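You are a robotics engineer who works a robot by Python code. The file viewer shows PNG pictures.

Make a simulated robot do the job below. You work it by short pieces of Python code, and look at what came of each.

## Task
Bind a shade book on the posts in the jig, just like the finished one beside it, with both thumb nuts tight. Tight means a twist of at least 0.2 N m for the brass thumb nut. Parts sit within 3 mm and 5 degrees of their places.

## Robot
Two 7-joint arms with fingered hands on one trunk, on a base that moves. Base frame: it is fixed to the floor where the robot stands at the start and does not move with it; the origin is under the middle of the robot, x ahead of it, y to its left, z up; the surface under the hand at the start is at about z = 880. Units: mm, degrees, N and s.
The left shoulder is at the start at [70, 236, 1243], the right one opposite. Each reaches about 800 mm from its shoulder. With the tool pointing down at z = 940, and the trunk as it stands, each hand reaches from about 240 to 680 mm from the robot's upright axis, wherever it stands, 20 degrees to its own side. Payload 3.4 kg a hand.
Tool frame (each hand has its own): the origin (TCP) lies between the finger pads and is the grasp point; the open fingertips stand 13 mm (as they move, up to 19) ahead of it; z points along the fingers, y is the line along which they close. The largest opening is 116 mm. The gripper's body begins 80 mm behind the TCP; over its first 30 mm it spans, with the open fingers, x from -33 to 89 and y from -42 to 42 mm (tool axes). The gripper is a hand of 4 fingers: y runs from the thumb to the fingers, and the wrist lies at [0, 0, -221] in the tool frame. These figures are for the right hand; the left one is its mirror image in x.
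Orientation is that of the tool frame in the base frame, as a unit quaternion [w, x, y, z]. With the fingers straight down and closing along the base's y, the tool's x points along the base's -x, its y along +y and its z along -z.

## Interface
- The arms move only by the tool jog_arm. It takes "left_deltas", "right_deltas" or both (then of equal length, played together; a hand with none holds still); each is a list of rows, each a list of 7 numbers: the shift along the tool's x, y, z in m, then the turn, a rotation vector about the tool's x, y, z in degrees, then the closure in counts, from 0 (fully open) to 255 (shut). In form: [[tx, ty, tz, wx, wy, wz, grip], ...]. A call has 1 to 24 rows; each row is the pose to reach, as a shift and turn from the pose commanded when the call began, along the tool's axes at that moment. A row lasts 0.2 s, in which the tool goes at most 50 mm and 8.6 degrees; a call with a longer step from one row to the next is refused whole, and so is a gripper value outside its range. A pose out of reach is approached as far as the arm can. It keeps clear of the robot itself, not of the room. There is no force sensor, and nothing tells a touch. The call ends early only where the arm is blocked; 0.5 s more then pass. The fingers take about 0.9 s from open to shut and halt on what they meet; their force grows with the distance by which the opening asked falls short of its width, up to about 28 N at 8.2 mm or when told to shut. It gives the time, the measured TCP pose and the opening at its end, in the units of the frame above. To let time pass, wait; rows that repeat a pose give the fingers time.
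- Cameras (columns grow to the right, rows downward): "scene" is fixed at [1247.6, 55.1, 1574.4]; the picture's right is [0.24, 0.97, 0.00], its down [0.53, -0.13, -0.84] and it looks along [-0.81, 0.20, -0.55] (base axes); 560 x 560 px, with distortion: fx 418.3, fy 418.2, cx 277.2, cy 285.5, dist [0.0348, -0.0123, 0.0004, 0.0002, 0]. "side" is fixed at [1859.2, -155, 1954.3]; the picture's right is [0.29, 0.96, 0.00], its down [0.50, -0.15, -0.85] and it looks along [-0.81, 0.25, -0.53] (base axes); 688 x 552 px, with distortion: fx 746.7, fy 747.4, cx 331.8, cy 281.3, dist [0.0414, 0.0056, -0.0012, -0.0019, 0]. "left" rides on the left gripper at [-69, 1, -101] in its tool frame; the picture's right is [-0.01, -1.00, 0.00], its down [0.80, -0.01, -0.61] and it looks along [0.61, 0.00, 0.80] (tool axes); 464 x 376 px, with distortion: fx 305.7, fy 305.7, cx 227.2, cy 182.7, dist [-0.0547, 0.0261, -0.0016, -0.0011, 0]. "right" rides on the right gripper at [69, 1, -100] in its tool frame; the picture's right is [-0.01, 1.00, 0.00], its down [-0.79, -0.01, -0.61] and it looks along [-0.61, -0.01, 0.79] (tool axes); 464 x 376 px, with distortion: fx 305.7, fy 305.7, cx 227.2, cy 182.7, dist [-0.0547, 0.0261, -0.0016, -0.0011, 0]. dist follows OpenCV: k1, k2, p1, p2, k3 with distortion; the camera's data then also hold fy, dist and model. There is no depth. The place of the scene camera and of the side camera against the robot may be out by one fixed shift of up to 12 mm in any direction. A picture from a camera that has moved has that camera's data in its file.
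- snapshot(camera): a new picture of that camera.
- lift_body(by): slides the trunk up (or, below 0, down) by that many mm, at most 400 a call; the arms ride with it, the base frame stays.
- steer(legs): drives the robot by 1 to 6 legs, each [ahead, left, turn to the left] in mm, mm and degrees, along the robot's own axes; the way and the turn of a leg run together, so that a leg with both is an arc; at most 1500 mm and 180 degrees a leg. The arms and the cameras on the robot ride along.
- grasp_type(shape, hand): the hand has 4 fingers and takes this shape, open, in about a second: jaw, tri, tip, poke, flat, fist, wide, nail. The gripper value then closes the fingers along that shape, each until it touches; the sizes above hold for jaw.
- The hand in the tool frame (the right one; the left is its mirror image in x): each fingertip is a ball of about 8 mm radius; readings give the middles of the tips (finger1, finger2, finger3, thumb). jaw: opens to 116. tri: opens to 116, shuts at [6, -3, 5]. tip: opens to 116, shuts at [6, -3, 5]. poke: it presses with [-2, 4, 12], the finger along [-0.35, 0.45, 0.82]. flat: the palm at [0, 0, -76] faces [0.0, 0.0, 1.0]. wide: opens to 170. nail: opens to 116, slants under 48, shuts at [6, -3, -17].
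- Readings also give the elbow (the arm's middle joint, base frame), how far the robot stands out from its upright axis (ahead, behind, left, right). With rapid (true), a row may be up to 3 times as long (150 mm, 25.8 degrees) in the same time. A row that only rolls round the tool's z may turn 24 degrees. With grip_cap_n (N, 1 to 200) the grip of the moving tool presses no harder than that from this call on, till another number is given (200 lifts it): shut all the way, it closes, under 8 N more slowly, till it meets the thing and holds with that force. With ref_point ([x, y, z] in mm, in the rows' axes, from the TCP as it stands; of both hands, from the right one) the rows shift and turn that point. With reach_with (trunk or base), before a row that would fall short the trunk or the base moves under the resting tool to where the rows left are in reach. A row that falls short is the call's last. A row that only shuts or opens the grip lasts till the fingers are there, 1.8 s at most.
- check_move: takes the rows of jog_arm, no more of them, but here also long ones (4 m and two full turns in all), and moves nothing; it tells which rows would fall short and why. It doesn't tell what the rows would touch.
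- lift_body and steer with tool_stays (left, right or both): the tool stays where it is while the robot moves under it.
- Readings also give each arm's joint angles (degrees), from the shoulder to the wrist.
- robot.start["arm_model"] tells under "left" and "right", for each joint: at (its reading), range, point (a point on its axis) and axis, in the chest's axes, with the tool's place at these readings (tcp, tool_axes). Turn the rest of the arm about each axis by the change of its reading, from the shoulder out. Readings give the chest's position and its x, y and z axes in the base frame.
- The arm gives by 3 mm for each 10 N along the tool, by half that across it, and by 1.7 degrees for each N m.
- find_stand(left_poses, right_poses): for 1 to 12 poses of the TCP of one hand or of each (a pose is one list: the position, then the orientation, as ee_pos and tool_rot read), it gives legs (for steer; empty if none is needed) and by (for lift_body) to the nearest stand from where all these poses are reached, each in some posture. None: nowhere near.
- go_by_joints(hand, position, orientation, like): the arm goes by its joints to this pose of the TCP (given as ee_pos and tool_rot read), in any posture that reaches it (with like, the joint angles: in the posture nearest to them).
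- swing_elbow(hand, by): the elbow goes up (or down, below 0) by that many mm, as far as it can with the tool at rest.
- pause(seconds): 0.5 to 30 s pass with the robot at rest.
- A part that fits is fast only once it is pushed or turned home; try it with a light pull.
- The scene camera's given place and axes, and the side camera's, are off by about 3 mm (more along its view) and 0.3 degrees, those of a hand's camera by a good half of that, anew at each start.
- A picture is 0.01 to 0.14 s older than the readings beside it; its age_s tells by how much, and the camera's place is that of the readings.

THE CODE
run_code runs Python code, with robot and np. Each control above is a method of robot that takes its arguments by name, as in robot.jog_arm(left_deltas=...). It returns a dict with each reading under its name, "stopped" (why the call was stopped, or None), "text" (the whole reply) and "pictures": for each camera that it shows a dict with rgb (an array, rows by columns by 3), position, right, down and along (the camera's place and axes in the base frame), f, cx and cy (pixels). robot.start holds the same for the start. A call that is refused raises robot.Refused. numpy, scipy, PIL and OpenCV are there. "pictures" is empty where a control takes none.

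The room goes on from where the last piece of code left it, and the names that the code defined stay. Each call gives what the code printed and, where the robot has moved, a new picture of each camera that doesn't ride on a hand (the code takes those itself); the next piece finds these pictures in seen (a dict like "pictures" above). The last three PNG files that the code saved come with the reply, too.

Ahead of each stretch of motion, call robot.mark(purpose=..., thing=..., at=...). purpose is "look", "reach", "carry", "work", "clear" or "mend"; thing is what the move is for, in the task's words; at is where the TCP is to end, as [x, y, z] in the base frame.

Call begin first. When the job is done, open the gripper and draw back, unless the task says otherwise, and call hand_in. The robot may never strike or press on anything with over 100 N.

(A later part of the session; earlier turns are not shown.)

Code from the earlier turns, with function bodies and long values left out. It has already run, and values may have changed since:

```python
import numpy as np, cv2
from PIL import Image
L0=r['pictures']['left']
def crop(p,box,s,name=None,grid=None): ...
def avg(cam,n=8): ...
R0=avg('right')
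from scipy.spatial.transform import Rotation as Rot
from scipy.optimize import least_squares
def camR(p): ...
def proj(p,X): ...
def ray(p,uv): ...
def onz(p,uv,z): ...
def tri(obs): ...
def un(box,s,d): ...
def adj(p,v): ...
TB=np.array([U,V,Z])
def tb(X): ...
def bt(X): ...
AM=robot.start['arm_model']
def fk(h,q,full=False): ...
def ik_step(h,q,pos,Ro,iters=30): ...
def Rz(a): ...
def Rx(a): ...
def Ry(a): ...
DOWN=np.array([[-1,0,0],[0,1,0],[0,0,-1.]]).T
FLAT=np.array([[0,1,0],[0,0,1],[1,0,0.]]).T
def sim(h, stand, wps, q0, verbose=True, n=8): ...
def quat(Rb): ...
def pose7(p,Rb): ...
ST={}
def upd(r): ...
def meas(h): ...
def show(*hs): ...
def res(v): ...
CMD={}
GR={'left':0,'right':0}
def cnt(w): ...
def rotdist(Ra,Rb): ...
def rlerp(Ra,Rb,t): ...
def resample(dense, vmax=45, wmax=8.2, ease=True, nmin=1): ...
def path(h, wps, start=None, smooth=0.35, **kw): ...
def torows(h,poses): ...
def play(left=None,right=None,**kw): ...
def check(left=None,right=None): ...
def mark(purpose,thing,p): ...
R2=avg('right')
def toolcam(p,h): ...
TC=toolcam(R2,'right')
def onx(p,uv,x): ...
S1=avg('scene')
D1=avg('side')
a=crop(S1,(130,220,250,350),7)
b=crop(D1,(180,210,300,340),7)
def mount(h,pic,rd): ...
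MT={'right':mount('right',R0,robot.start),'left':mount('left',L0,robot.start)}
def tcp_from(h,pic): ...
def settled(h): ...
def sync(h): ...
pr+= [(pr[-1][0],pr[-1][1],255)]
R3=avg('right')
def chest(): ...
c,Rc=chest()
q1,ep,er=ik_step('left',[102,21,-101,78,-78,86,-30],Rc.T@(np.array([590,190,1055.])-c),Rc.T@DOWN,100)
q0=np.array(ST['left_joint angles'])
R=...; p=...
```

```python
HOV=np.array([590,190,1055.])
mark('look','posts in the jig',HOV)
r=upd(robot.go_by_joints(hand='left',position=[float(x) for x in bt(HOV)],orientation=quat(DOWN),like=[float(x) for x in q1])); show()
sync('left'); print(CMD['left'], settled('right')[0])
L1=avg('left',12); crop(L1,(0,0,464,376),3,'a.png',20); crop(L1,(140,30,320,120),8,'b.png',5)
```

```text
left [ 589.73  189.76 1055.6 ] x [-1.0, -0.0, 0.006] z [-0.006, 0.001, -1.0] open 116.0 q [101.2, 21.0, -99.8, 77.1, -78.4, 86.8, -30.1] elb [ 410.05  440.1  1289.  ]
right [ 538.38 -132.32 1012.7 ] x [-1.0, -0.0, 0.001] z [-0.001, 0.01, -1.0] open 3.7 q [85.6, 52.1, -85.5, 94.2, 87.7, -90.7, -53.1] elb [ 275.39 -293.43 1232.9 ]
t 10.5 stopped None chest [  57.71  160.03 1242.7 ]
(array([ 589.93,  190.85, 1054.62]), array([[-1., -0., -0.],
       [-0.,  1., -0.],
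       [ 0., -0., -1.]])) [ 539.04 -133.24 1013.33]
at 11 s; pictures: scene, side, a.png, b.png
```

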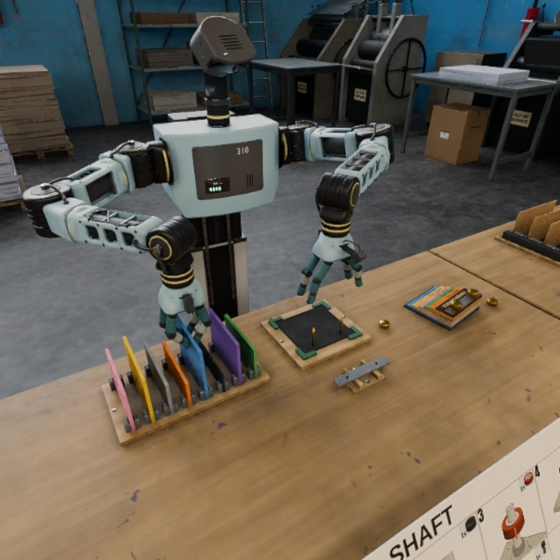

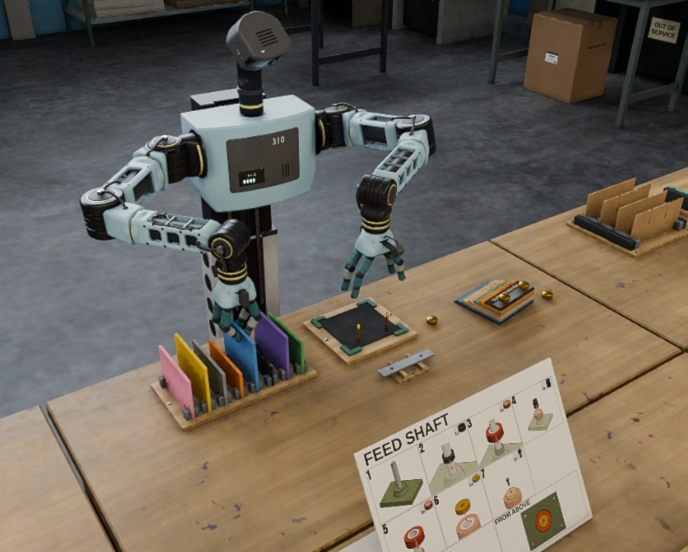

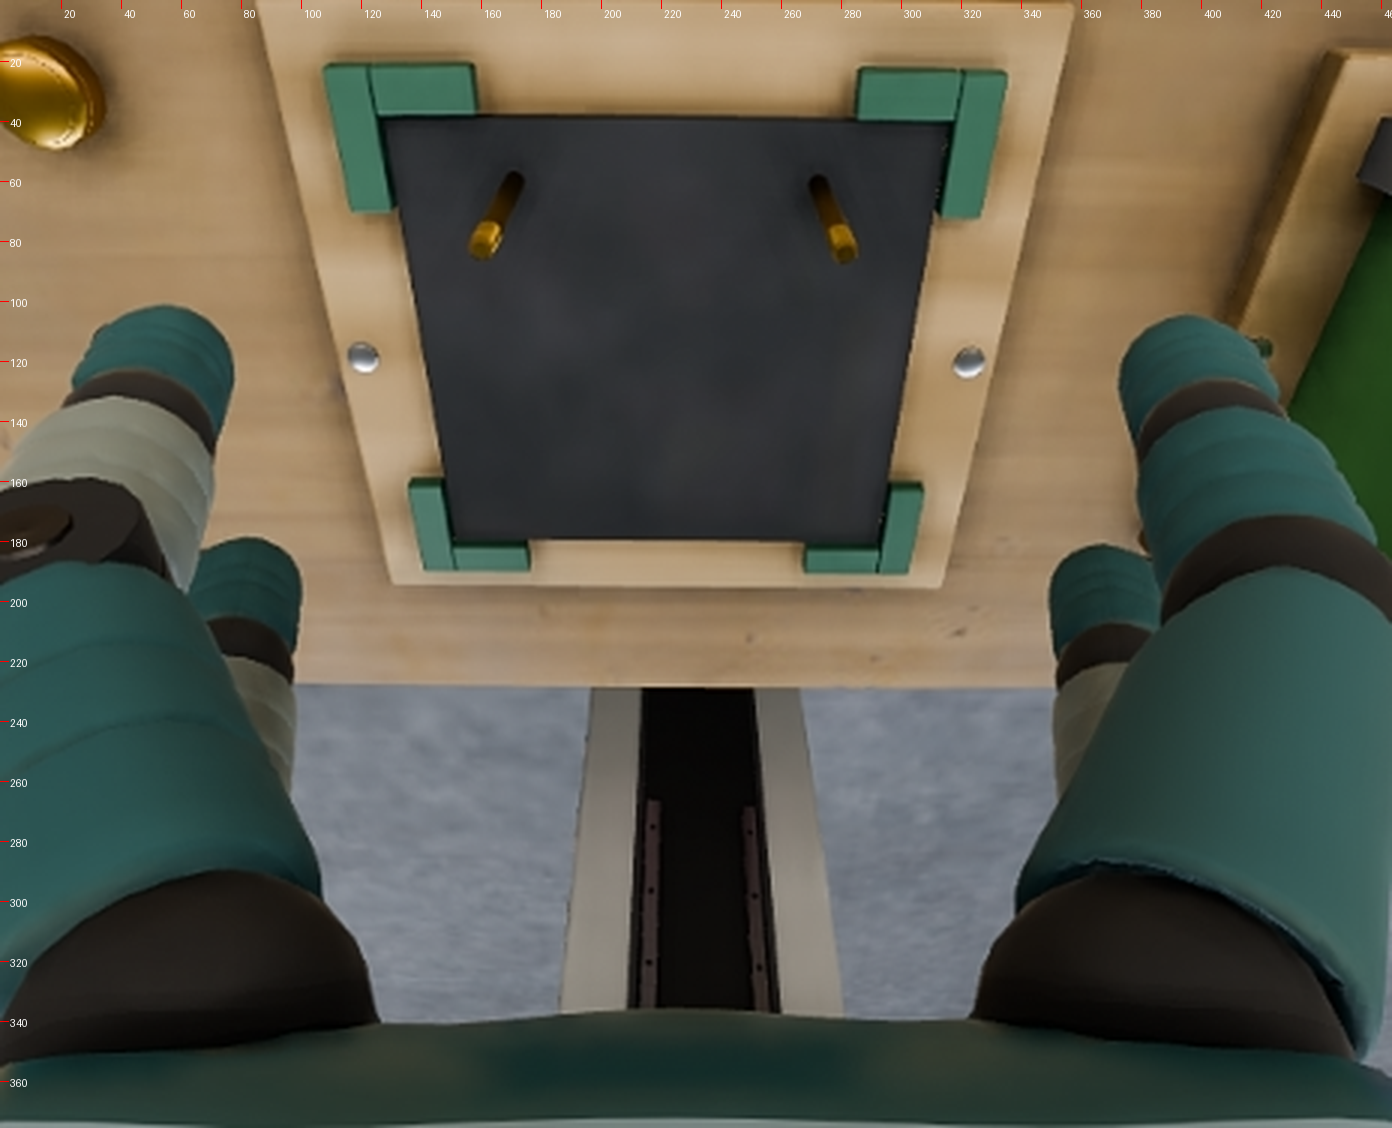

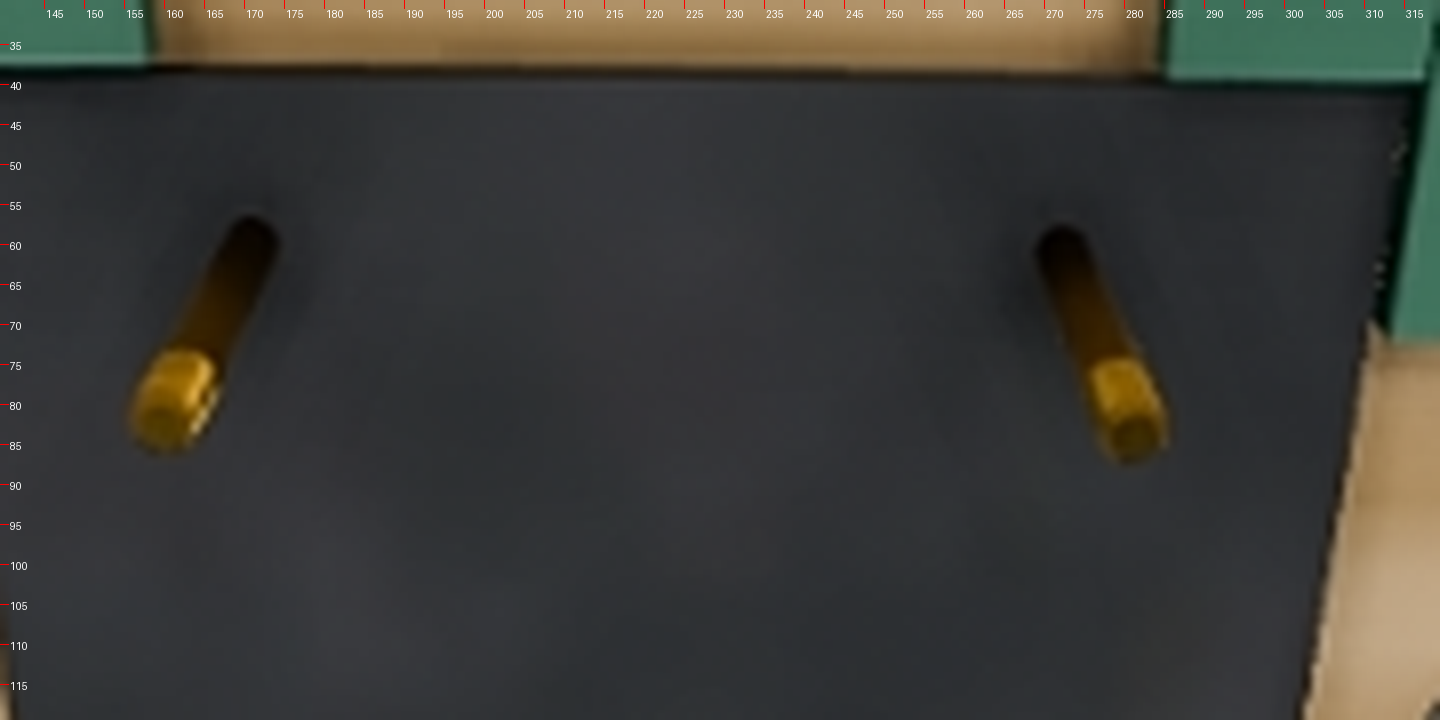

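```python
def gam(p,g=0.6):
    q=dict(p); q['rgb']=(255*(p['rgb']/255.)**g).astype(np.uint8); return q
a=crop(gam(L1),(148,50,184,92),20,None,2); b=crop(gam(L1),(259,50,295,92),20,None,2)
Image.fromarray(np.hstack([np.array(a),np.array(b)])).save('a.png')
print(tb(L1['position']))
for z in (949,951,953): 
    a,b=tb(onz(L1,(281,84),z)),tb(onz(L1,(160,83),z)); print(z,a,b,np.linalg.norm(a-b))
for z in (895,897):
    a,b=tb(onz(L1,(272.1,60.7),z)),tb(onz(L1,(171.3,59.6),z)); print(z,a,b,np.linalg.norm(a-b))
for nm,uv,z in [('js1',(322.5,120.3),895),('js2',(120.6,118.6),895),('j2',(130.3,194.3),892),('j1',(313,195.5),892),('cov',(220,179.5),896),('covfar',(220,38.5),896),('edge',(220,228.3),880),('nut',(13,29),893)]:
    print(nm,tb(onz(L1,uv,z)))
```

```text
[ 657.7   191.26 1154.2 ]
949 [585.07 154.   949.  ] [585.08 236.42 949.  ] 82.4175115642071
951 [585.78 154.36 951.  ] [585.78 235.98 951.  ] 81.6142219778113
953 [586.49 154.73 953.  ] [586.49 235.54 953.  ] 80.81093239141555
895 [585.39 153.69 895.  ] [585.56 236.63 895.  ] 82.93297340097672
897 [585.95 153.98 897.  ] [586.12 236.28 897.  ] 82.2930584827593
js1 [532.3  101.59 895.  ]
js2 [532.44 289.05 895.  ]
j2 [438.74 298.05 892.  ]
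j1 [438.71  93.08 892.  ]
cov [463.39 197.34 896.  ]
covfar [602.27 196.48 896.  ]
edge [373.14 198.21 880.  ]
nut [608.52 360.24 893.  ]
at 11 s; pictures: a.png
```

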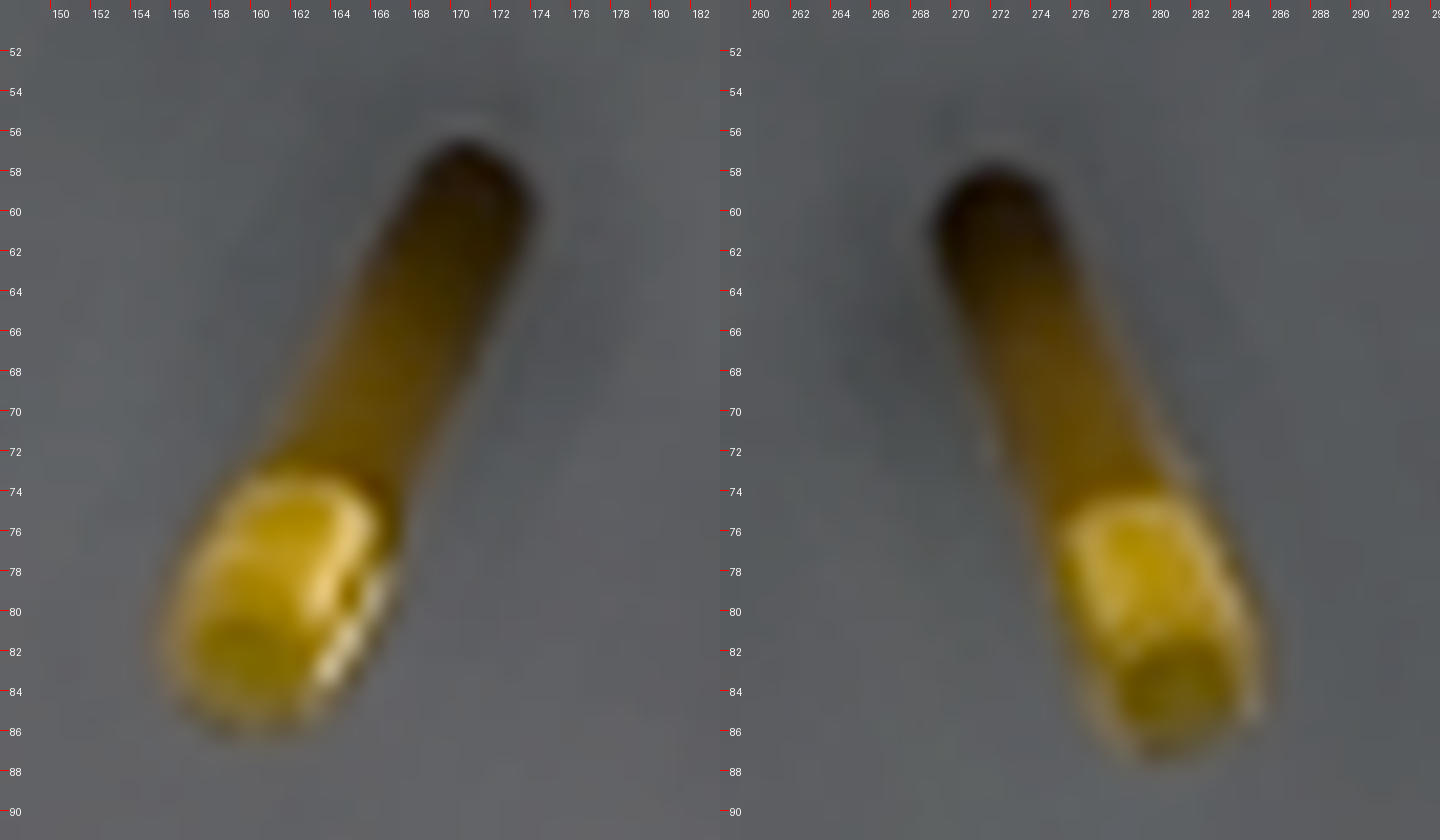

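```python
CARDS=dict(pink=(-284.2,100.5,7.5),yellow=(-246.3,117,7.5),gray=(-208.4,84.5,7.5),orange=(-170.4,69,7.5),blue=(-132.5,132,7.5),black=(-94.8,52,3),purple=(-56.6,117,7.5),green=(-19,84.5,7.5))
INRACK=set(CARDS); STACK=[]
def boxes(skip=()):
    B={'table':((368,-1500,800),(1500,1500,880)),'rack':((454,-314,880),(623,11,892)),'jig':((438,87,880),(632,298,892)),'cover':((461,117,880),(604,268,896))}
    for v in (118,267):
        for u in (461,604):
            B[f'blk{u}{v}']=((u-12 if u<500 else u-25,v-12 if v<200 else v-25,890),(u+25 if u<500 else u+12,v+25 if v<200 else v+12,900))
    for v in (150.5,234.5): B[f'post{v}']=((584.5,v-3,890),(590.5,v+3,951))
    for k,(v,hh,t) in CARDS.items():
        if k in INRACK and k not in skip: B[k]=((466,v-t/2,892),(610,v+t/2,892+hh))
        if k not in skip:
            B['clipN'+k]=((468,v-14,892),(486,v+14,914)); B['clipF'+k]=((590,v-14,892),(608,v+14,914))
    z=896
    for k in STACK:
        _,hh,t=CARDS[k]; B['st_'+k]=((602-hh,120.5,z),(602,264.5,z+t)); z+=t
    return B
def knuckle(ytip):
    b=np.array([26.5,-79]); t=np.array([ytip,5.]); d=np.linalg.norm(t-b); a=(46**2-50.3**2+d*d)/(2*d); hh=np.sqrt(max(46**2-a*a,0)); e=(t-b)/d
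    return b+a*e+hh*np.array([e[1],-e[0]])
def handpts(w,h='right'):
    S=[]; yt=w/2+8; k=knuckle(yt)
    for x in(19,-19):
        for sg in(1,-1):
            for t in np.linspace(0,1,7):
                S.append([x,sg*(yt+(k[0]-yt)*t),5+(k[1]-5)*t,8+(2.5*t if t>.99 else 1.2*t)])
                S.append([x,sg*(26.5+(k[0]-26.5)*t),-79+(k[1]+79)*t,10.5])
    for x in(-20,0,20):
        for y in(-29,0,29):
            for z in(-90,-110): S.append([x,y,z,13])
    S+=[[0,0,-140,36],[0,0,-170,36],[0,0,-221,55],[(70 if h=='right' else -70),0,-105,20]]
    return np.array(S,float)
def cardpts(k,ztop):
    _,hh,t=CARDS[k]
    return np.array([[x,0,z,t/2] for x in np.linspace(-72+t/2,72-t/2,15) for z in np.linspace(ztop+t/2,ztop+hh-t/2,10)])
def clear(poses,card=None,skip=(),w=None,other=True,start=None,top=4,h='right'):
    B=boxes(skip); out={}
    oh='left' if h=='right' else 'right'
    if other:
        LS=handpts(116*(1-GR[oh]/255),oh); Lp=LS[:,:3]@CMD[oh][1].T+CMD[oh][0]
    seq=([start] if start else [])+list(poses); dn=[]
    for a,b in zip(seq,seq[1:]): dn+=[(a[0]+(b[0]-a[0])*t,rlerp(a[1],b[1],t),a[2]+(b[2]-a[2])*t) for t in(0,.33,.67)]
    dn.append(seq[-1])
    for i,(p,R,g) in enumerate(dn):
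        for nm,S in (('hand',handpts(w if w is not None else 116*(1-g/255),h)),('card',card)):
            if S is None: continue
            X=S[:,:3]@R.T+p
            for k,(lo,hi) in B.items():
                d=(np.linalg.norm(np.maximum(np.maximum(np.array(lo)-X,X-np.array(hi)),0),axis=1)-S[:,3]).min()
                if d<out.get((nm,k),(1e9,))[0]: out[(nm,k)]=(round(float(d),1),round(i/3,1))
            if other:
                d=(np.linalg.norm(X[:,None]-Lp[None],axis=2)-S[:,3][:,None]-LS[:,3][None]).min()
                if d<out.get((nm,'otherhand'),(1e9,))[0]: out[(nm,'otherhand')]=(round(float(d),1),round(i/3,1))
    print(len(poses),'rows; clearances',sorted(out.items(),key=lambda kv:kv[1][0])[:top])
def FL(th): return Ry(th)@FLAT
print(FL(10)[:,2])
CMD['right']=(np.array([538.3,-132.2,1013.5]),DOWN)
def carry_path(v0,z0,end,th,zl,mid):
    Rf=FL(th)
    return path('right',[((538,v0,z0+zl*.55),DOWN),((525,v0+5,z0+zl),rlerp(DOWN,Rf,.10)),(mid,rlerp(DOWN,Rf,.62)),((end[0]-25,end[1]-25,end[2]+22),rlerp(DOWN,Rf,.95)),(end,Rf)],smooth=.45)
pr=carry_path(-132.3,1013.5,np.array([481,192.5,979]),5,140,(470,0,1105))
clear(pr,cardpts('blue',-10.5),skip=('blue',),w=7,top=6); check(right=pr)
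for p,R,g in pr: print(p,R[:,2])
```

```text
[ 0.98  0.   -0.17]
18 rows; clearances [(('card', 'purple'), (2.4, 4.3)), (('card', 'post150.5'), (15.2, 17.0)), (('card', 'post234.5'), (15.2, 17.0)), (('card', 'clipNblack'), (20.8, 0.0)), (('card', 'clipFblack'), (20.8, 0.0)), (('card', 'clipNorange'), (21.5, 0.0))]
right hand would fall short: row 11, 12, 13, 14, 15, 16, 17, 18 (row 11: joint 4 at its end (1 is at the shoulder); short by 25.0 mm and 8.0 degrees; another posture of the arm reaches the last pose; with reach_with the robot looks for a place from which the rows are in reach)
right fingertips at the last pose, as now bent (base frame): [[403.0, 344.0, 988.0], [414.0, 308.0, 988.0], [412.0, 308.0, 972.0], [400.0, 344.0, 972.0]]
[ 538.2  -132.23 1039.04] [ 0.  0. -1.]
[ 537.18 -131.95 1081.58] [ 0.01  0.01 -1.  ]
[ 531.17 -129.67 1123.61] [ 0.06  0.06 -1.  ]
[ 523.42 -119.42 1139.56] [ 0.14  0.12 -0.98]
[ 516.17 -105.24 1140.91] [ 0.23  0.18 -0.96]
[ 509.05  -89.96 1138.17] [ 0.32  0.23 -0.92]
[ 502.01  -74.05 1133.11] [ 0.41  0.27 -0.87]
[ 495.01  -57.88 1127.05] [ 0.5   0.3  -0.82]
[ 488.21  -40.81 1120.15] [ 0.58  0.31 -0.75]
[ 481.82  -22.07 1111.84] [ 0.66  0.31 -0.68]
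[ 475.99   -0.97 1101.53] [ 0.73  0.3  -0.61]
[ 470.81   22.76 1089.  ] [ 0.8   0.28 -0.53]
[ 466.46   49.97 1073.54] [ 0.86  0.25 -0.44]
[ 463.18   81.62 1054.32] [ 0.91  0.21 -0.36]
[ 460.73  115.22 1033.37] [ 0.95  0.16 -0.27]
[ 460.3   148.8  1011.96] [ 0.98  0.09 -0.19]
[469.5  181.   989.12] [ 0.99  0.03 -0.11]
[481.  192.5 979. ] [ 1.   -0.   -0.09]
at 11 s; pictures: scene, side
```

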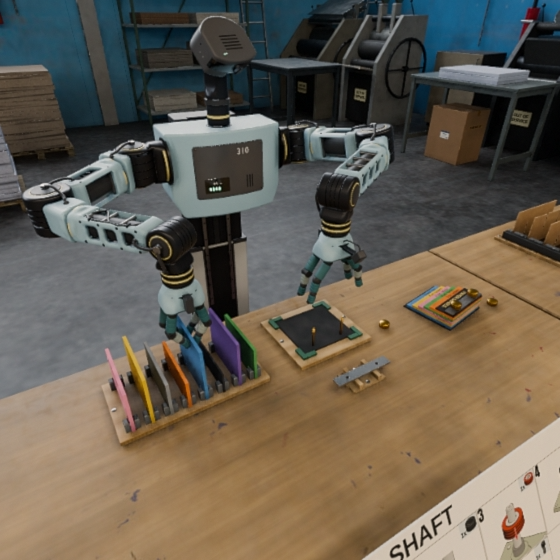

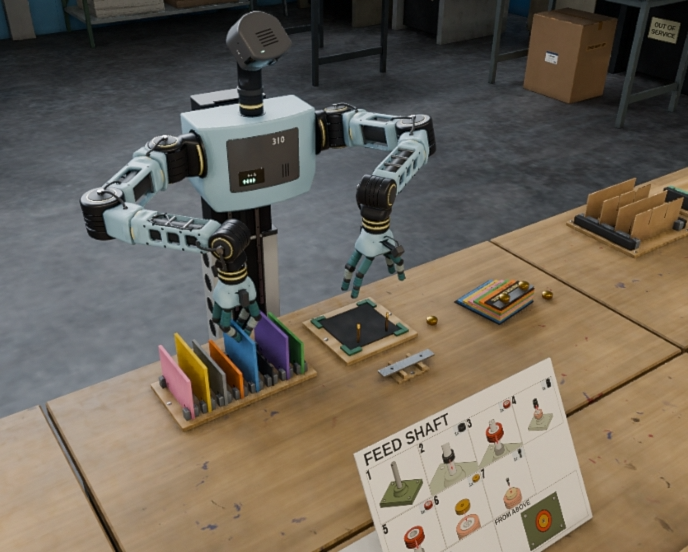

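```python
def plan(start,end,card=None,skip=(),w=7,n=17,lead=(),tail=(),margin=22,rot=(0,1),init=None,ignore=(),h='right',dmin=285,smooth=1.0):
    # start,end: (p,R). lead/tail: fixed poses right after the start / right before the end
    B={k:v for k,v in boxes(skip).items() if k not in ignore}
    lo=np.array([b[0] for b in B.values()],float); hi=np.array([b[1] for b in B.values()],float)
    S=handpts(w,h); S=np.vstack([S[::2],S[-4:]]+([card[::2],card[-10:],card[9::10]] if card is not None else []))
    oh='left' if h=='right' else 'right'
    LS=handpts(116*(1-GR[oh]/255),oh); LS=np.vstack([LS[::2],LS[-4:]]); Lp=LS[:,:3]@CMD[oh][1].T+CMD[oh][0]
    c,Rc=chest(); sh=Rc@np.array(AM[h]['point'][1])+c
    head=[start]+list(lead); foot=list(tail)+[end]
    Ra,Rb=head[-1][1],foot[0][1]
    ts=np.clip((np.arange(1,n+1)/(n+1)-rot[0])/(rot[1]-rot[0]),0,1)
    Rs=[rlerp(Ra,Rb,t) for t in ts]
    X0=np.array([head[-1][0]+(foot[0][0]-head[-1][0])*t for t in np.arange(1,n+1)/(n+1)])
    if init is not None: X0=X0+np.sin(np.pi*np.arange(1,n+1)/(n+1))[:,None]*np.array(init)
    RS=np.array([S[:,:3]@R.T for R in Rs]); zs=np.array([R[:,2] for R in Rs])
    def pen(X):
        Q=RS+X[:,None]
        e=np.maximum(lo-Q[:,:,None],Q[:,:,None]-hi)
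        d=np.linalg.norm(np.maximum(e,0),axis=3)+np.minimum(e.max(3),0)-S[None,:,3,None]
        d2=np.linalg.norm(Q[:,:,None]-Lp,axis=3)-S[None,:,3,None]-LS[:,3]
        dw=np.linalg.norm(X-221*zs-sh,axis=1)
        return np.stack([np.sqrt((np.maximum(margin-d.min(1),0)**2).sum(1))*2,np.maximum(margin+8-d2.min((1,2)),0)*2,np.maximum(dmin-dw,0),np.maximum(dw-545,0)],1)
    H=np.array([p for p,_ in head],float); F=np.array([p for p,_ in foot],float)
    def sm(X):
        A_=np.vstack([H,X,F]); d1=np.diff(A_,axis=0)
        return np.r_[(np.diff(A_,2,axis=0)*smooth).ravel(),d1.ravel()*.15,np.maximum(np.linalg.norm(d1,axis=1)-44,0)*3]
    def f(x):
        X=x.reshape(-1,3); return np.r_[sm(X),pen(X).ravel()]
    def jac(x):
        X=x.reshape(-1,3); s0=sm(X); p0=pen(X); J1=np.zeros((len(s0),x.size)); J2=np.zeros((n,4,n,3))
        for i in range(x.size):
            y=x.copy(); y[i]+=.05; J1[:,i]=(sm(y.reshape(-1,3))-s0)/.05
        for a in range(3):
            Y=X.copy(); Y[:,a]+=.05; g=(pen(Y)-p0)/.05
            for i in range(n): J2[i,:,i,a]=g[i]
        return np.vstack([J1,J2.reshape(n*4,-1)])
    s=least_squares(f,X0.ravel(),jac,max_nfev=60); X=s.x.reshape(-1,3)
    return [(np.array(p,float),R) for p,R in lead]+list(zip(X,Rs))+[(np.array(p,float),R) for p,R in foot]
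def withg(ps,g0,g1=None,span=(0,1)):
    n=len(ps); g1=g0 if g1 is None else g1
    return [(p,R,g0+(g1-g0)*np.clip(((i+1)/n-span[0])/(span[1]-span[0]),0,1)) for i,(p,R) in enumerate(ps)]
def steps(ps,h='right'):
    seq=[CMD[h]]+[q[:2] for q in ps]
    print('max step',max(np.linalg.norm(b[0]-a[0]) for a,b in zip(seq,seq[1:])),max(rotdist(a[1],b[1]) for a,b in zip(seq,seq[1:])))
import time; t0=time.time()
p0=CMD['right'][0]; end=np.array([481,192.5,979.])
pr=withg(plan(CMD['right'],(end,FL(5)),cardpts('blue',-10.5),skip=('blue',),n=18,lead=[(p0+[0,0,14],DOWN),(p0+[0,0,45],DOWN)],tail=[(end+[-2,-10,4],FL(5))],rot=(0.05,.95),init=(40,-60,130),ignore=('post150.5','post234.5')),255)
print(time.time()-t0); steps(pr)
clear(pr,cardpts('blue',-10.5),skip=('blue',),w=7,top=6); check(right=pr)
for p,R,g in pr: print(p,R[:,2])
```

```text
2.4373114109039307
max step 31.613101359673895 6.851255782404141
22 rows; clearances [(('card', 'rack'), (14.0, 0.0)), (('card', 'post150.5'), (15.2, 21.0)), (('card', 'post234.5'), (15.2, 21.0)), (('card', 'purple'), (18.7, 5.3)), (('card', 'clipNblack'), (19.6, 0.0)), (('card', 'clipFblack'), (19.6, 0.0))]
every row is in reach
right fingertips at the last pose, as now bent (base frame): [[403.0, 344.0, 988.0], [414.0, 308.0, 988.0], [412.0, 308.0, 972.0], [400.0, 344.0, 972.0]]
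[ 538.3 -132.2 1027.5] [ 0.  0. -1.]
[ 538.3 -132.2 1058.5] [ 0.  0. -1.]
[ 539.62 -131.26 1088.04] [ 0.  0. -1.]
[ 541.91 -128.67 1114.53] [ 0.07  0.07 -1.  ]
[ 544.85 -123.67 1136.31] [ 0.15  0.13 -0.98]
[ 548.12 -115.46 1151.6 ] [ 0.22  0.18 -0.96]
[ 551.42 -103.16 1158.48] [ 0.3   0.22 -0.93]
[ 554.44  -87.48 1156.51] [ 0.38  0.26 -0.89]
[ 556.89  -69.07 1147.59] [ 0.46  0.28 -0.84]
[ 558.42  -48.49 1133.45] [ 0.53  0.3  -0.79]
[ 558.71  -26.29 1115.74] [ 0.61  0.31 -0.73]
[ 557.37   -2.95 1095.99] [ 0.68  0.31 -0.67]
[ 554.01   21.07 1075.7 ] [ 0.74  0.3  -0.6 ]
[ 548.16   45.3  1056.37] [ 0.8   0.28 -0.53]
[ 539.33   69.3  1039.5 ] [ 0.85  0.26 -0.45]
[ 527.82   92.4  1025.23] [ 0.9   0.22 -0.38]
[ 515.06  114.29 1013.23] [ 0.94  0.18 -0.3 ]
[ 502.4   134.64 1003.22] [ 0.96  0.13 -0.23]
[491.22 153.07 994.97] [ 0.98  0.07 -0.16]
[482.93 169.18 988.28] [ 1.    0.   -0.09]
[479.  182.5 983. ] [ 1.    0.   -0.09]
[481.  192.5 979. ] [ 1.    0.   -0.09]
at 11 s; pictures: scene, side
```

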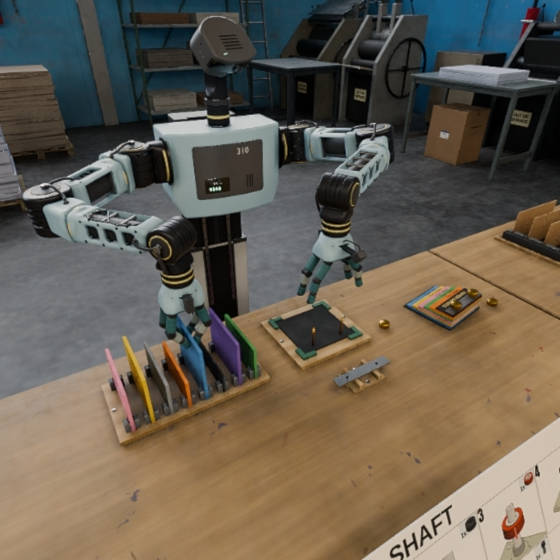

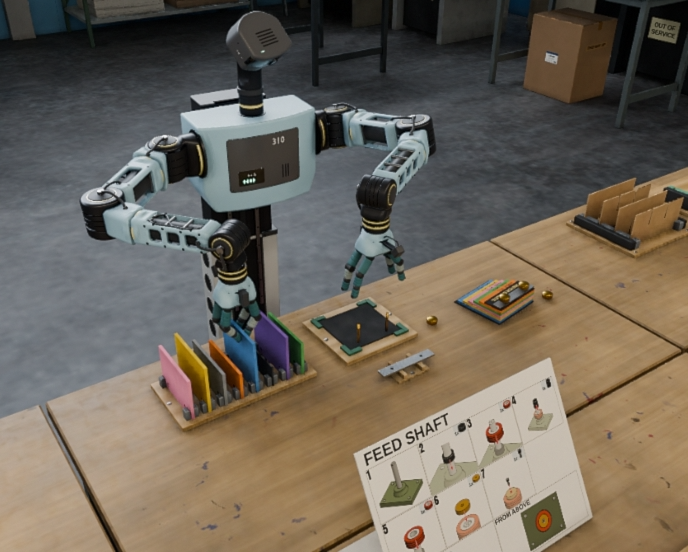

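```python
end=np.array([481,192.5,990.])
pr=withg(plan(CMD['right'],(end,FL(5)),cardpts('blue',-10.5),skip=('blue',),n=17,lead=[(p0+[0,0,14],DOWN),(p0+[0,0,45],DOWN)],tail=[(end+[-2,-10,4],FL(5))],rot=(0.05,.95),init=(40,-60,130),margin=25),255)
steps(pr); clear(pr,cardpts('blue',-10.5),skip=('blue',),w=7,top=6)
txt=robot.check_move(right_deltas=torows('right',pr))['text']; print(txt)
if txt.startswith('every row'):
    mark('carry','blue card',end)
    r=play(right=pr); INRACK.discard('blue'); show(); print(settled('right'))
    L2=avg('left',8); R4=avg('right',8)
    crop(L2,(0,0,464,376),3,'a.png',20); crop(R4,(0,0,464,376),3,'b.png',20)
```

```text
max step 33.453816927529246 7.231881103648806
21 rows; clearances [(('card', 'rack'), (14.0, 0.0)), (('card', 'clipNblack'), (19.6, 0.0)), (('card', 'clipFblack'), (19.6, 0.0)), (('card', 'clipNorange'), (20.5, 0.0)), (('card', 'clipForange'), (20.5, 0.0)), (('card', 'purple'), (21.8, 5.3))]
every row is in reach
right fingertips at the last pose, as now bent (base frame): [[403.0, 344.0, 999.0], [414.0, 308.0, 999.0], [412.0, 308.0, 983.0], [400.0, 344.0, 983.0]]
right at [482.22 194.   989.6 ] err [ 1.22  1.5  -0.4 ] roterr [ 0.33 -0.01 -0.05] open 3.7 q [37.3, 9.5, -96.3, 106.8, -49.3, -94.4, 88.6] t 15.2
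left [ 589.83  191.82 1055.7 ] x [-1.0, -0.0, 0.006] z [-0.006, -0.001, -1.0] open 116.0 q [101.1, 20.9, -99.7, 76.8, -78.5, 86.9, -30.2] elb [ 407.74  437.67 1288.7 ]
right [482.22 194.   989.6 ] x [0.001, 1.0, 0.006] z [0.996, -0.0, -0.087] open 3.7 q [37.3, 9.5, -96.3, 106.8, -49.3, -94.4, 88.6] elb [ 265.02 -111.87 1024.4 ]
t 15.2 stopped None chest [  57.37  163.38 1241.8 ]
(array([481.28, 193.65, 991.02]), array([[ 0.  ,  0.09,  1.  ],
       [ 1.  , -0.01,  0.  ],
       [ 0.01,  1.  , -0.09]]))
at 15 s; pictures: scene, side, a.png, b.png
```

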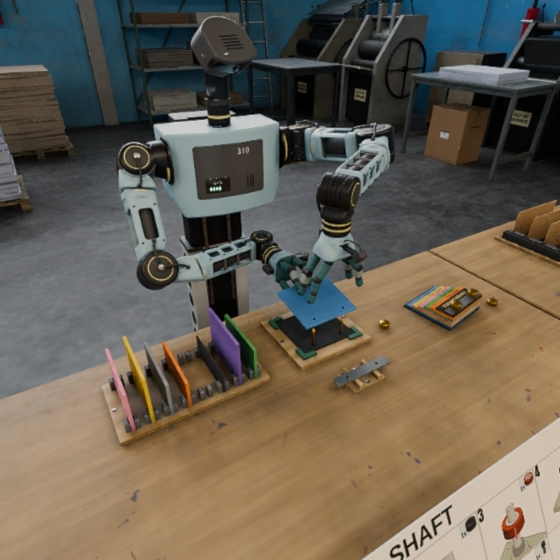

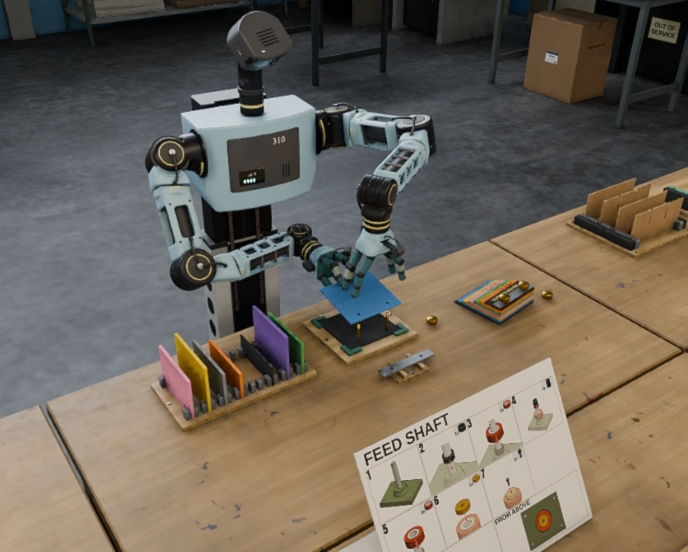

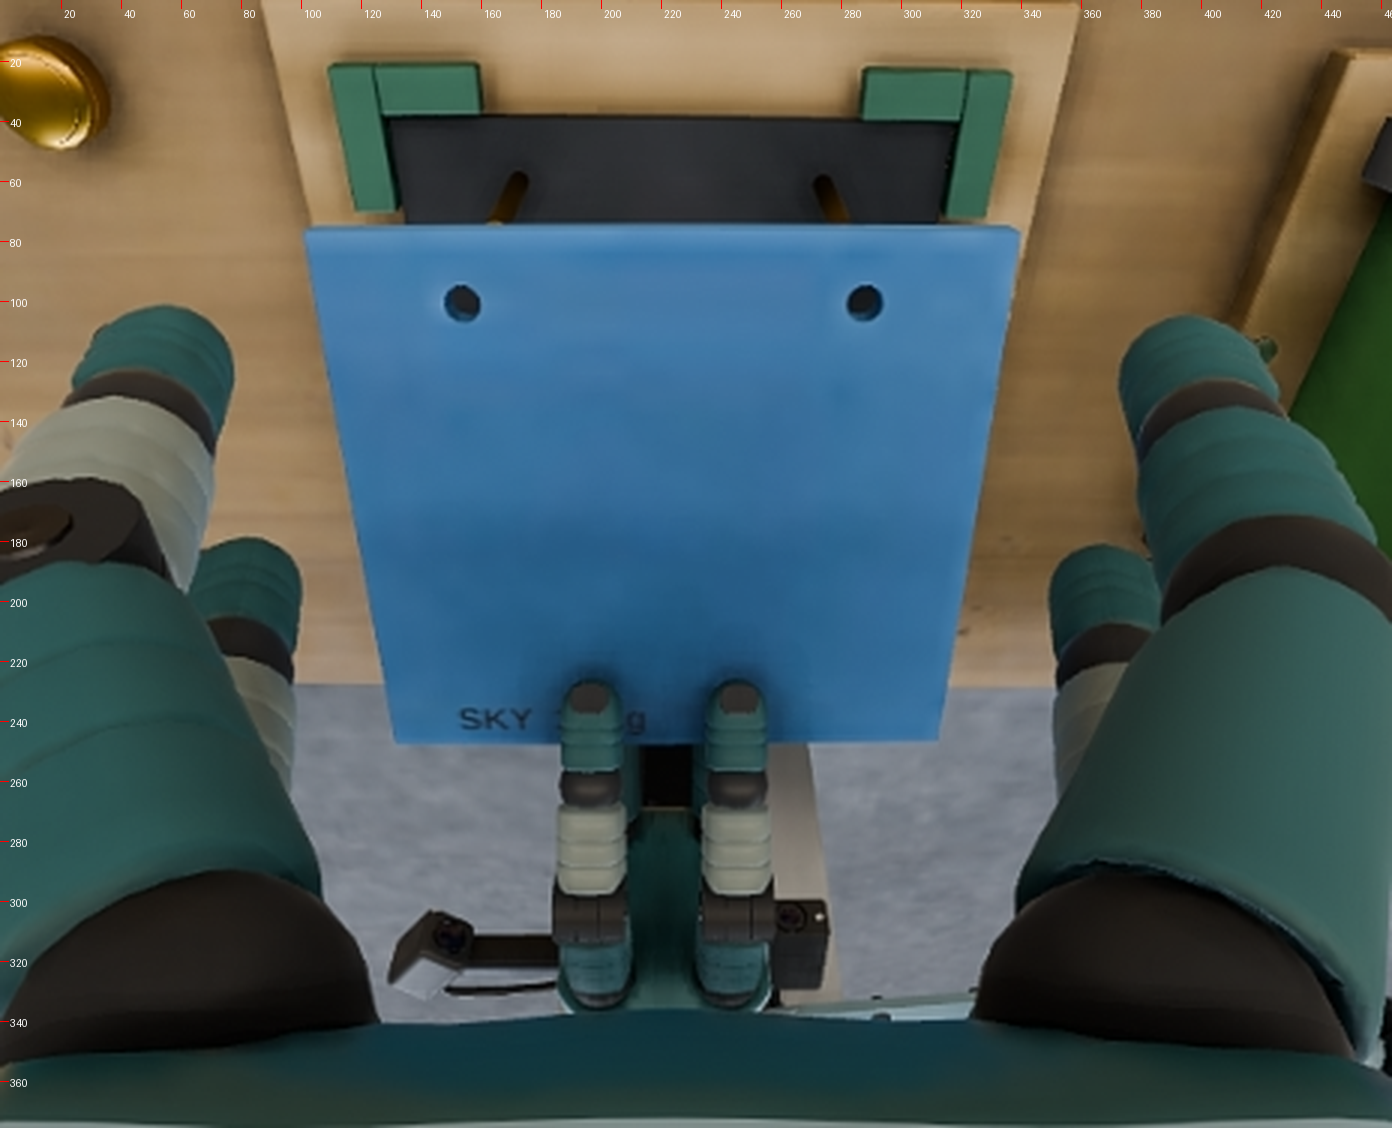

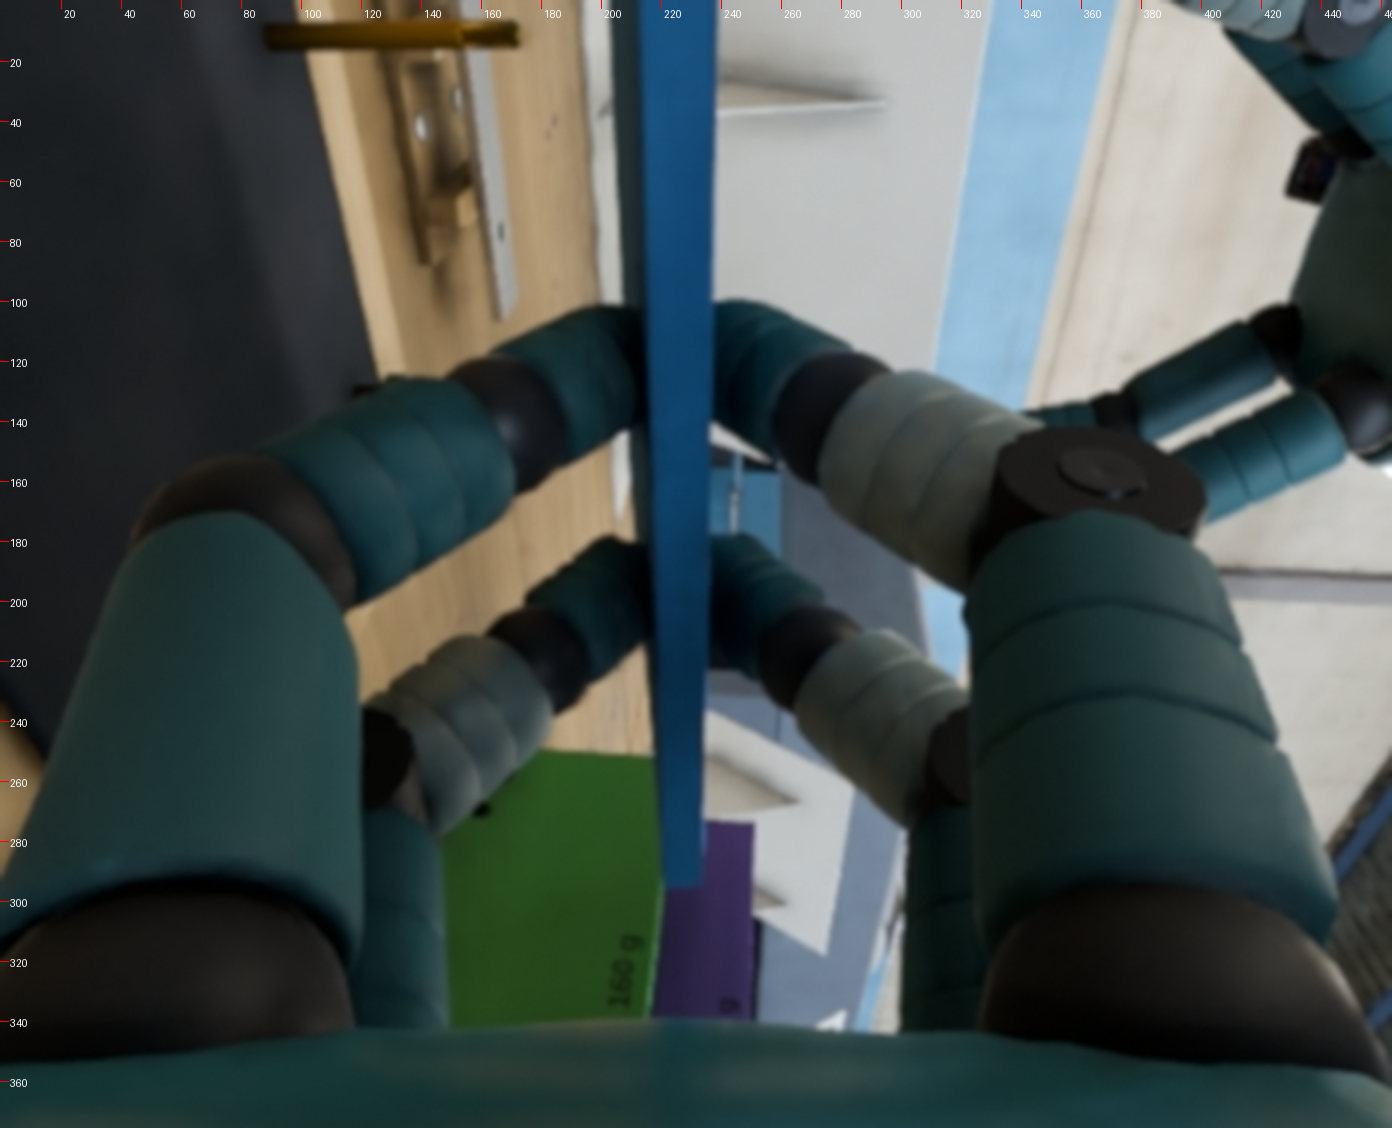

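```python
def gray(p): return p['rgb'].astype(np.float32)@np.array([.3,.59,.11],np.float32)
def track(ref,cur,c,hw,search=14):
    x,y=int(round(c[0])),int(round(c[1])); a=gray(ref); b=gray(cur)
    T=a[max(y-hw[1],0):y+hw[1]+1,x-hw[0]:x+hw[0]+1]; ty=max(y-hw[1],0); tx=x-hw[0]
    y0=max(ty-search,0); x0=max(tx-search,0)
    m=cv2.matchTemplate(b[y0:ty+T.shape[0]+search,x0:tx+T.shape[1]+search],T,cv2.TM_CCOEFF_NORMED)
    j,i=np.unravel_index(m.argmax(),m.shape); W=np.array([[1,0,x0+i],[0,1,y0+j]],np.float32)
    try: cc,W=cv2.findTransformECC(T,b,W,cv2.MOTION_TRANSLATION,(3,100,1e-6),None,3)
    except cv2.error: cc=0
    return np.array(c)+[W[0,2]-tx,W[1,2]-ty],cc
# reference frame: L1 corrected so that posts have their measured spacing
PB=[(272.1,60.7),(171.3,59.6)]; PT=[(281.0,84.0),(160.0,83.0)]
FE=[((108,21),900),((157,21.5),900),((286,22),900),((335,23.5),900),((442,17),892)]
def registered(L,ref=L1,verbose=False):
    X=[];uv=[]
    for c,z in FE:
        q,cc=track(ref,L,c,(9,9))
        if verbose: print(c,q-c,round(cc,3))
        if cc>.93: X.append(onz(ref,c,z-4.4)); uv.append(q)
    X=np.array(X); uv=np.array(uv)
    f=lambda v:np.r_[((proj(adj(L,v),X)-uv)/.1).ravel(),v[:3]/1.0,v[3:]/.2]
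    s=least_squares(f,np.zeros(6))
    if verbose: print('reg',s.x,s.cost)
    return adj(L,s.x)
def rim(L,c,r0=6,bright=False):
    g=L['rgb'].astype(np.float32).max(2); from scipy.ndimage import map_coordinates as mc
    c=np.array(c,float)
    for it in range(3):
        pts=[]
        for a in np.linspace(0,2*np.pi,48,endpoint=False):
            rr=np.arange(r0-2.5,r0+3.01,.1); d=np.array([np.cos(a),np.sin(a)]); pr_=mc(g,[c[1]+rr*d[1],c[0]+rr*d[0]],order=3)
            gr=np.gradient(pr_); gr=np.abs(gr) if bright else gr
            idx=[i for i in range(1,len(gr)-1) if gr[i]>=gr[i-1] and gr[i]>=gr[i+1] and gr[i]>.5*gr.max()]
            if idx: pts.append(c+rr[idx[-1]]*d)
        pts=np.array(pts)
        s=least_squares(lambda v:np.linalg.norm(pts-v[:2],axis=1)-v[2],np.r_[c,r0],loss='soft_l1',f_scale=.2); c=s.x[:2]; r0=s.x[2]
    return c,r0
SP=84.0
def pair3d(L,a,b):
    from scipy.optimize import brentq
    z=brentq(lambda z:np.linalg.norm(onz(L,a,z)-onz(L,b,z))-SP,850,1100)
    return tb(onz(L,a,z)),tb(onz(L,b,z))
TIPS=pair3d(L1,*PT); BASES=pair3d(L1,*PB); print('tips',TIPS,'bases',BASES)
Lr=registered(L2,verbose=True)
h1,r1=rim(L2,(287.5,100.5)); h2,r2=rim(L2,(153.5,100.5)); print(h1,r1,h2,r2)
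H=pair3d(Lr,h1,h2); print(H,'dia',2*r1*SP/np.linalg.norm(h1-h2))
a=crop(L2,(138,66,170,116),20,None,2); b=crop(L2,(272,66,304,116),20,None,2)
Image.fromarray(np.hstack([np.array(a),np.array(b)])).save('a.png')
crop(gam(R4),(80,0,250,60),8,'b.png',5)
```

```text
tips (array([583.68, 153.28, 945.06]), array([583.68, 237.28, 945.06])) bases (array([584.46, 153.21, 891.67]), array([584.64, 237.21, 891.67]))
(108, 21) [1.91 0.09] 0.998
(157, 21.5) [1.81 0.04] 0.994
(286, 22) [1.68 0.15] 0.997
(335, 23.5) [1.9  0.46] 0.99
(442, 17) [1.36 0.08] 0.997
reg [ 0.69  0.13  0.37  0.03 -0.03 -0.07] 8.139176861718182
[287.8  100.67] 5.997380418501691 [153.63 100.75] 6.054069271725144
(array([582.91, 154.28, 972.13]), array([582.17, 238.27, 972.13])) dia 7.509214998880405
at 15 s; pictures: a.png, b.png
```

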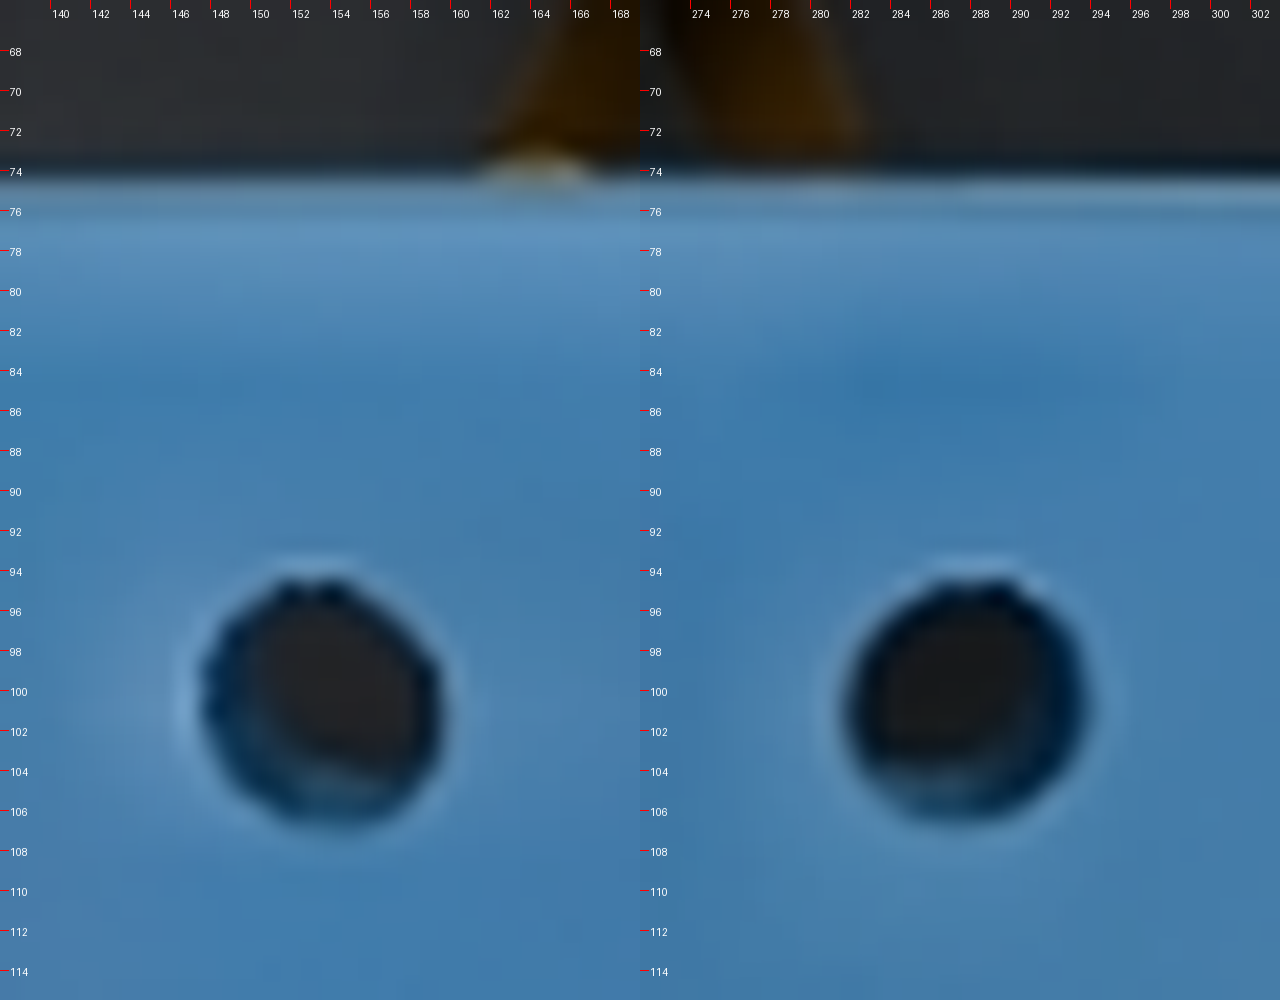

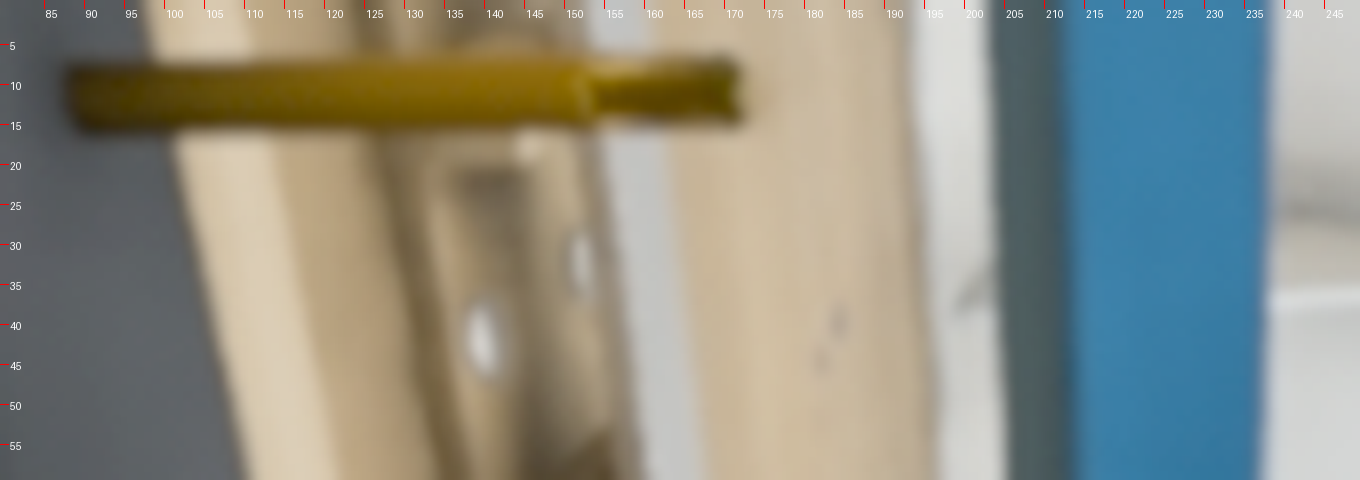

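```python
TIPS=(np.array([583.8,153.28,945.06]),np.array([583.85,237.28,945.06])); TM=(TIPS[0]+TIPS[1])/2
def holes(L,r0=5.5,guess=None,bright=False,verbose=False):
    Lr=registered(L,verbose=verbose)
    h1,r1=rim(L,guess[0],r0,bright); h2,r2=rim(L,guess[1],r0,bright)
    H=pair3d(Lr,h1,h2); m=(H[0]+H[1])/2; d=H[1]-H[0]; dp=TIPS[1]-TIPS[0]
    yaw=np.degrees(np.arctan2(-d[0],d[1])-np.arctan2(-dp[0],dp[1]))
    print('px',h1,round(r1,2),h2,round(r2,2),'top-face mid rel tips',m-TM,'yaw',round(yaw,2))
    return m-TM,yaw
def aligned(rel,yaw,ht,dpitch,goal):
    # ht: holes' mid (top face) in tool frame; goal: wanted rel position
    p,R=CMD['right']; hw=p+R@np.array(ht); Rn=Rz(-yaw)@Ry(dpitch)@R
    return hw+(np.array(goal)-rel)-Rn@np.array(ht),Rn
def guesspx(L,rel): return proj(L,[bt(TIPS[0]+rel),bt(TIPS[1]+rel)])
rel,yaw=holes(L2,6,[(287.5,100.5),(153.5,100.5)])
HT=(0,-5.2,107.5)
pe,Re=aligned(rel,yaw,HT,-5,(0.3,0,7+3.5)); print(pe)
pr=path('right',[(pe,Re)],vmax=10,nmin=3)
mark('carry','blue card',pe); r=play(right=pr)
L3=avg('left',8); R5=avg('right',8)
rel,yaw=holes(L3,5.5,guesspx(L3,np.array([0.3,0,10.5])),verbose=True)
crop(L3,(100,10,340,130),6,'a.png',10); crop(gam(R5),(100,0,270,60),8,'b.png',5)
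```

```text
px [287.8  100.67] 6.0 [153.63 100.75] 6.05 top-face mid rel tips [-1.28  0.99 27.07] yaw 0.54
[481.73 192.52 964.08]
right at [482.  195.  965.7] err [0.28 2.48 1.62] roterr [ 0.49  0.16 -0.04] open 3.7 q [35.5, 8.3, -99.4, 98.8, -55.9, -93.4, 95.3] t 16.5
(108, 21) [ 1.64 -0.08] 0.998
(157, 21.5) [1.67 0.11] 0.993
(286, 22) [1.28 0.03] 0.993
(335, 23.5) [1.57 0.17] 0.992
(442, 17) [ 1.3  -0.22] 0.997
reg [ 0.9  -0.35  0.63  0.11  0.01 -0.13] 8.353667145133493
px [284.05  90.75] 5.6 [158.45  89.84] 5.67 top-face mid rel tips [-0.92  0.54 10.64] yaw 0.06
at 16 s; pictures: scene, side, a.png, b.png
```

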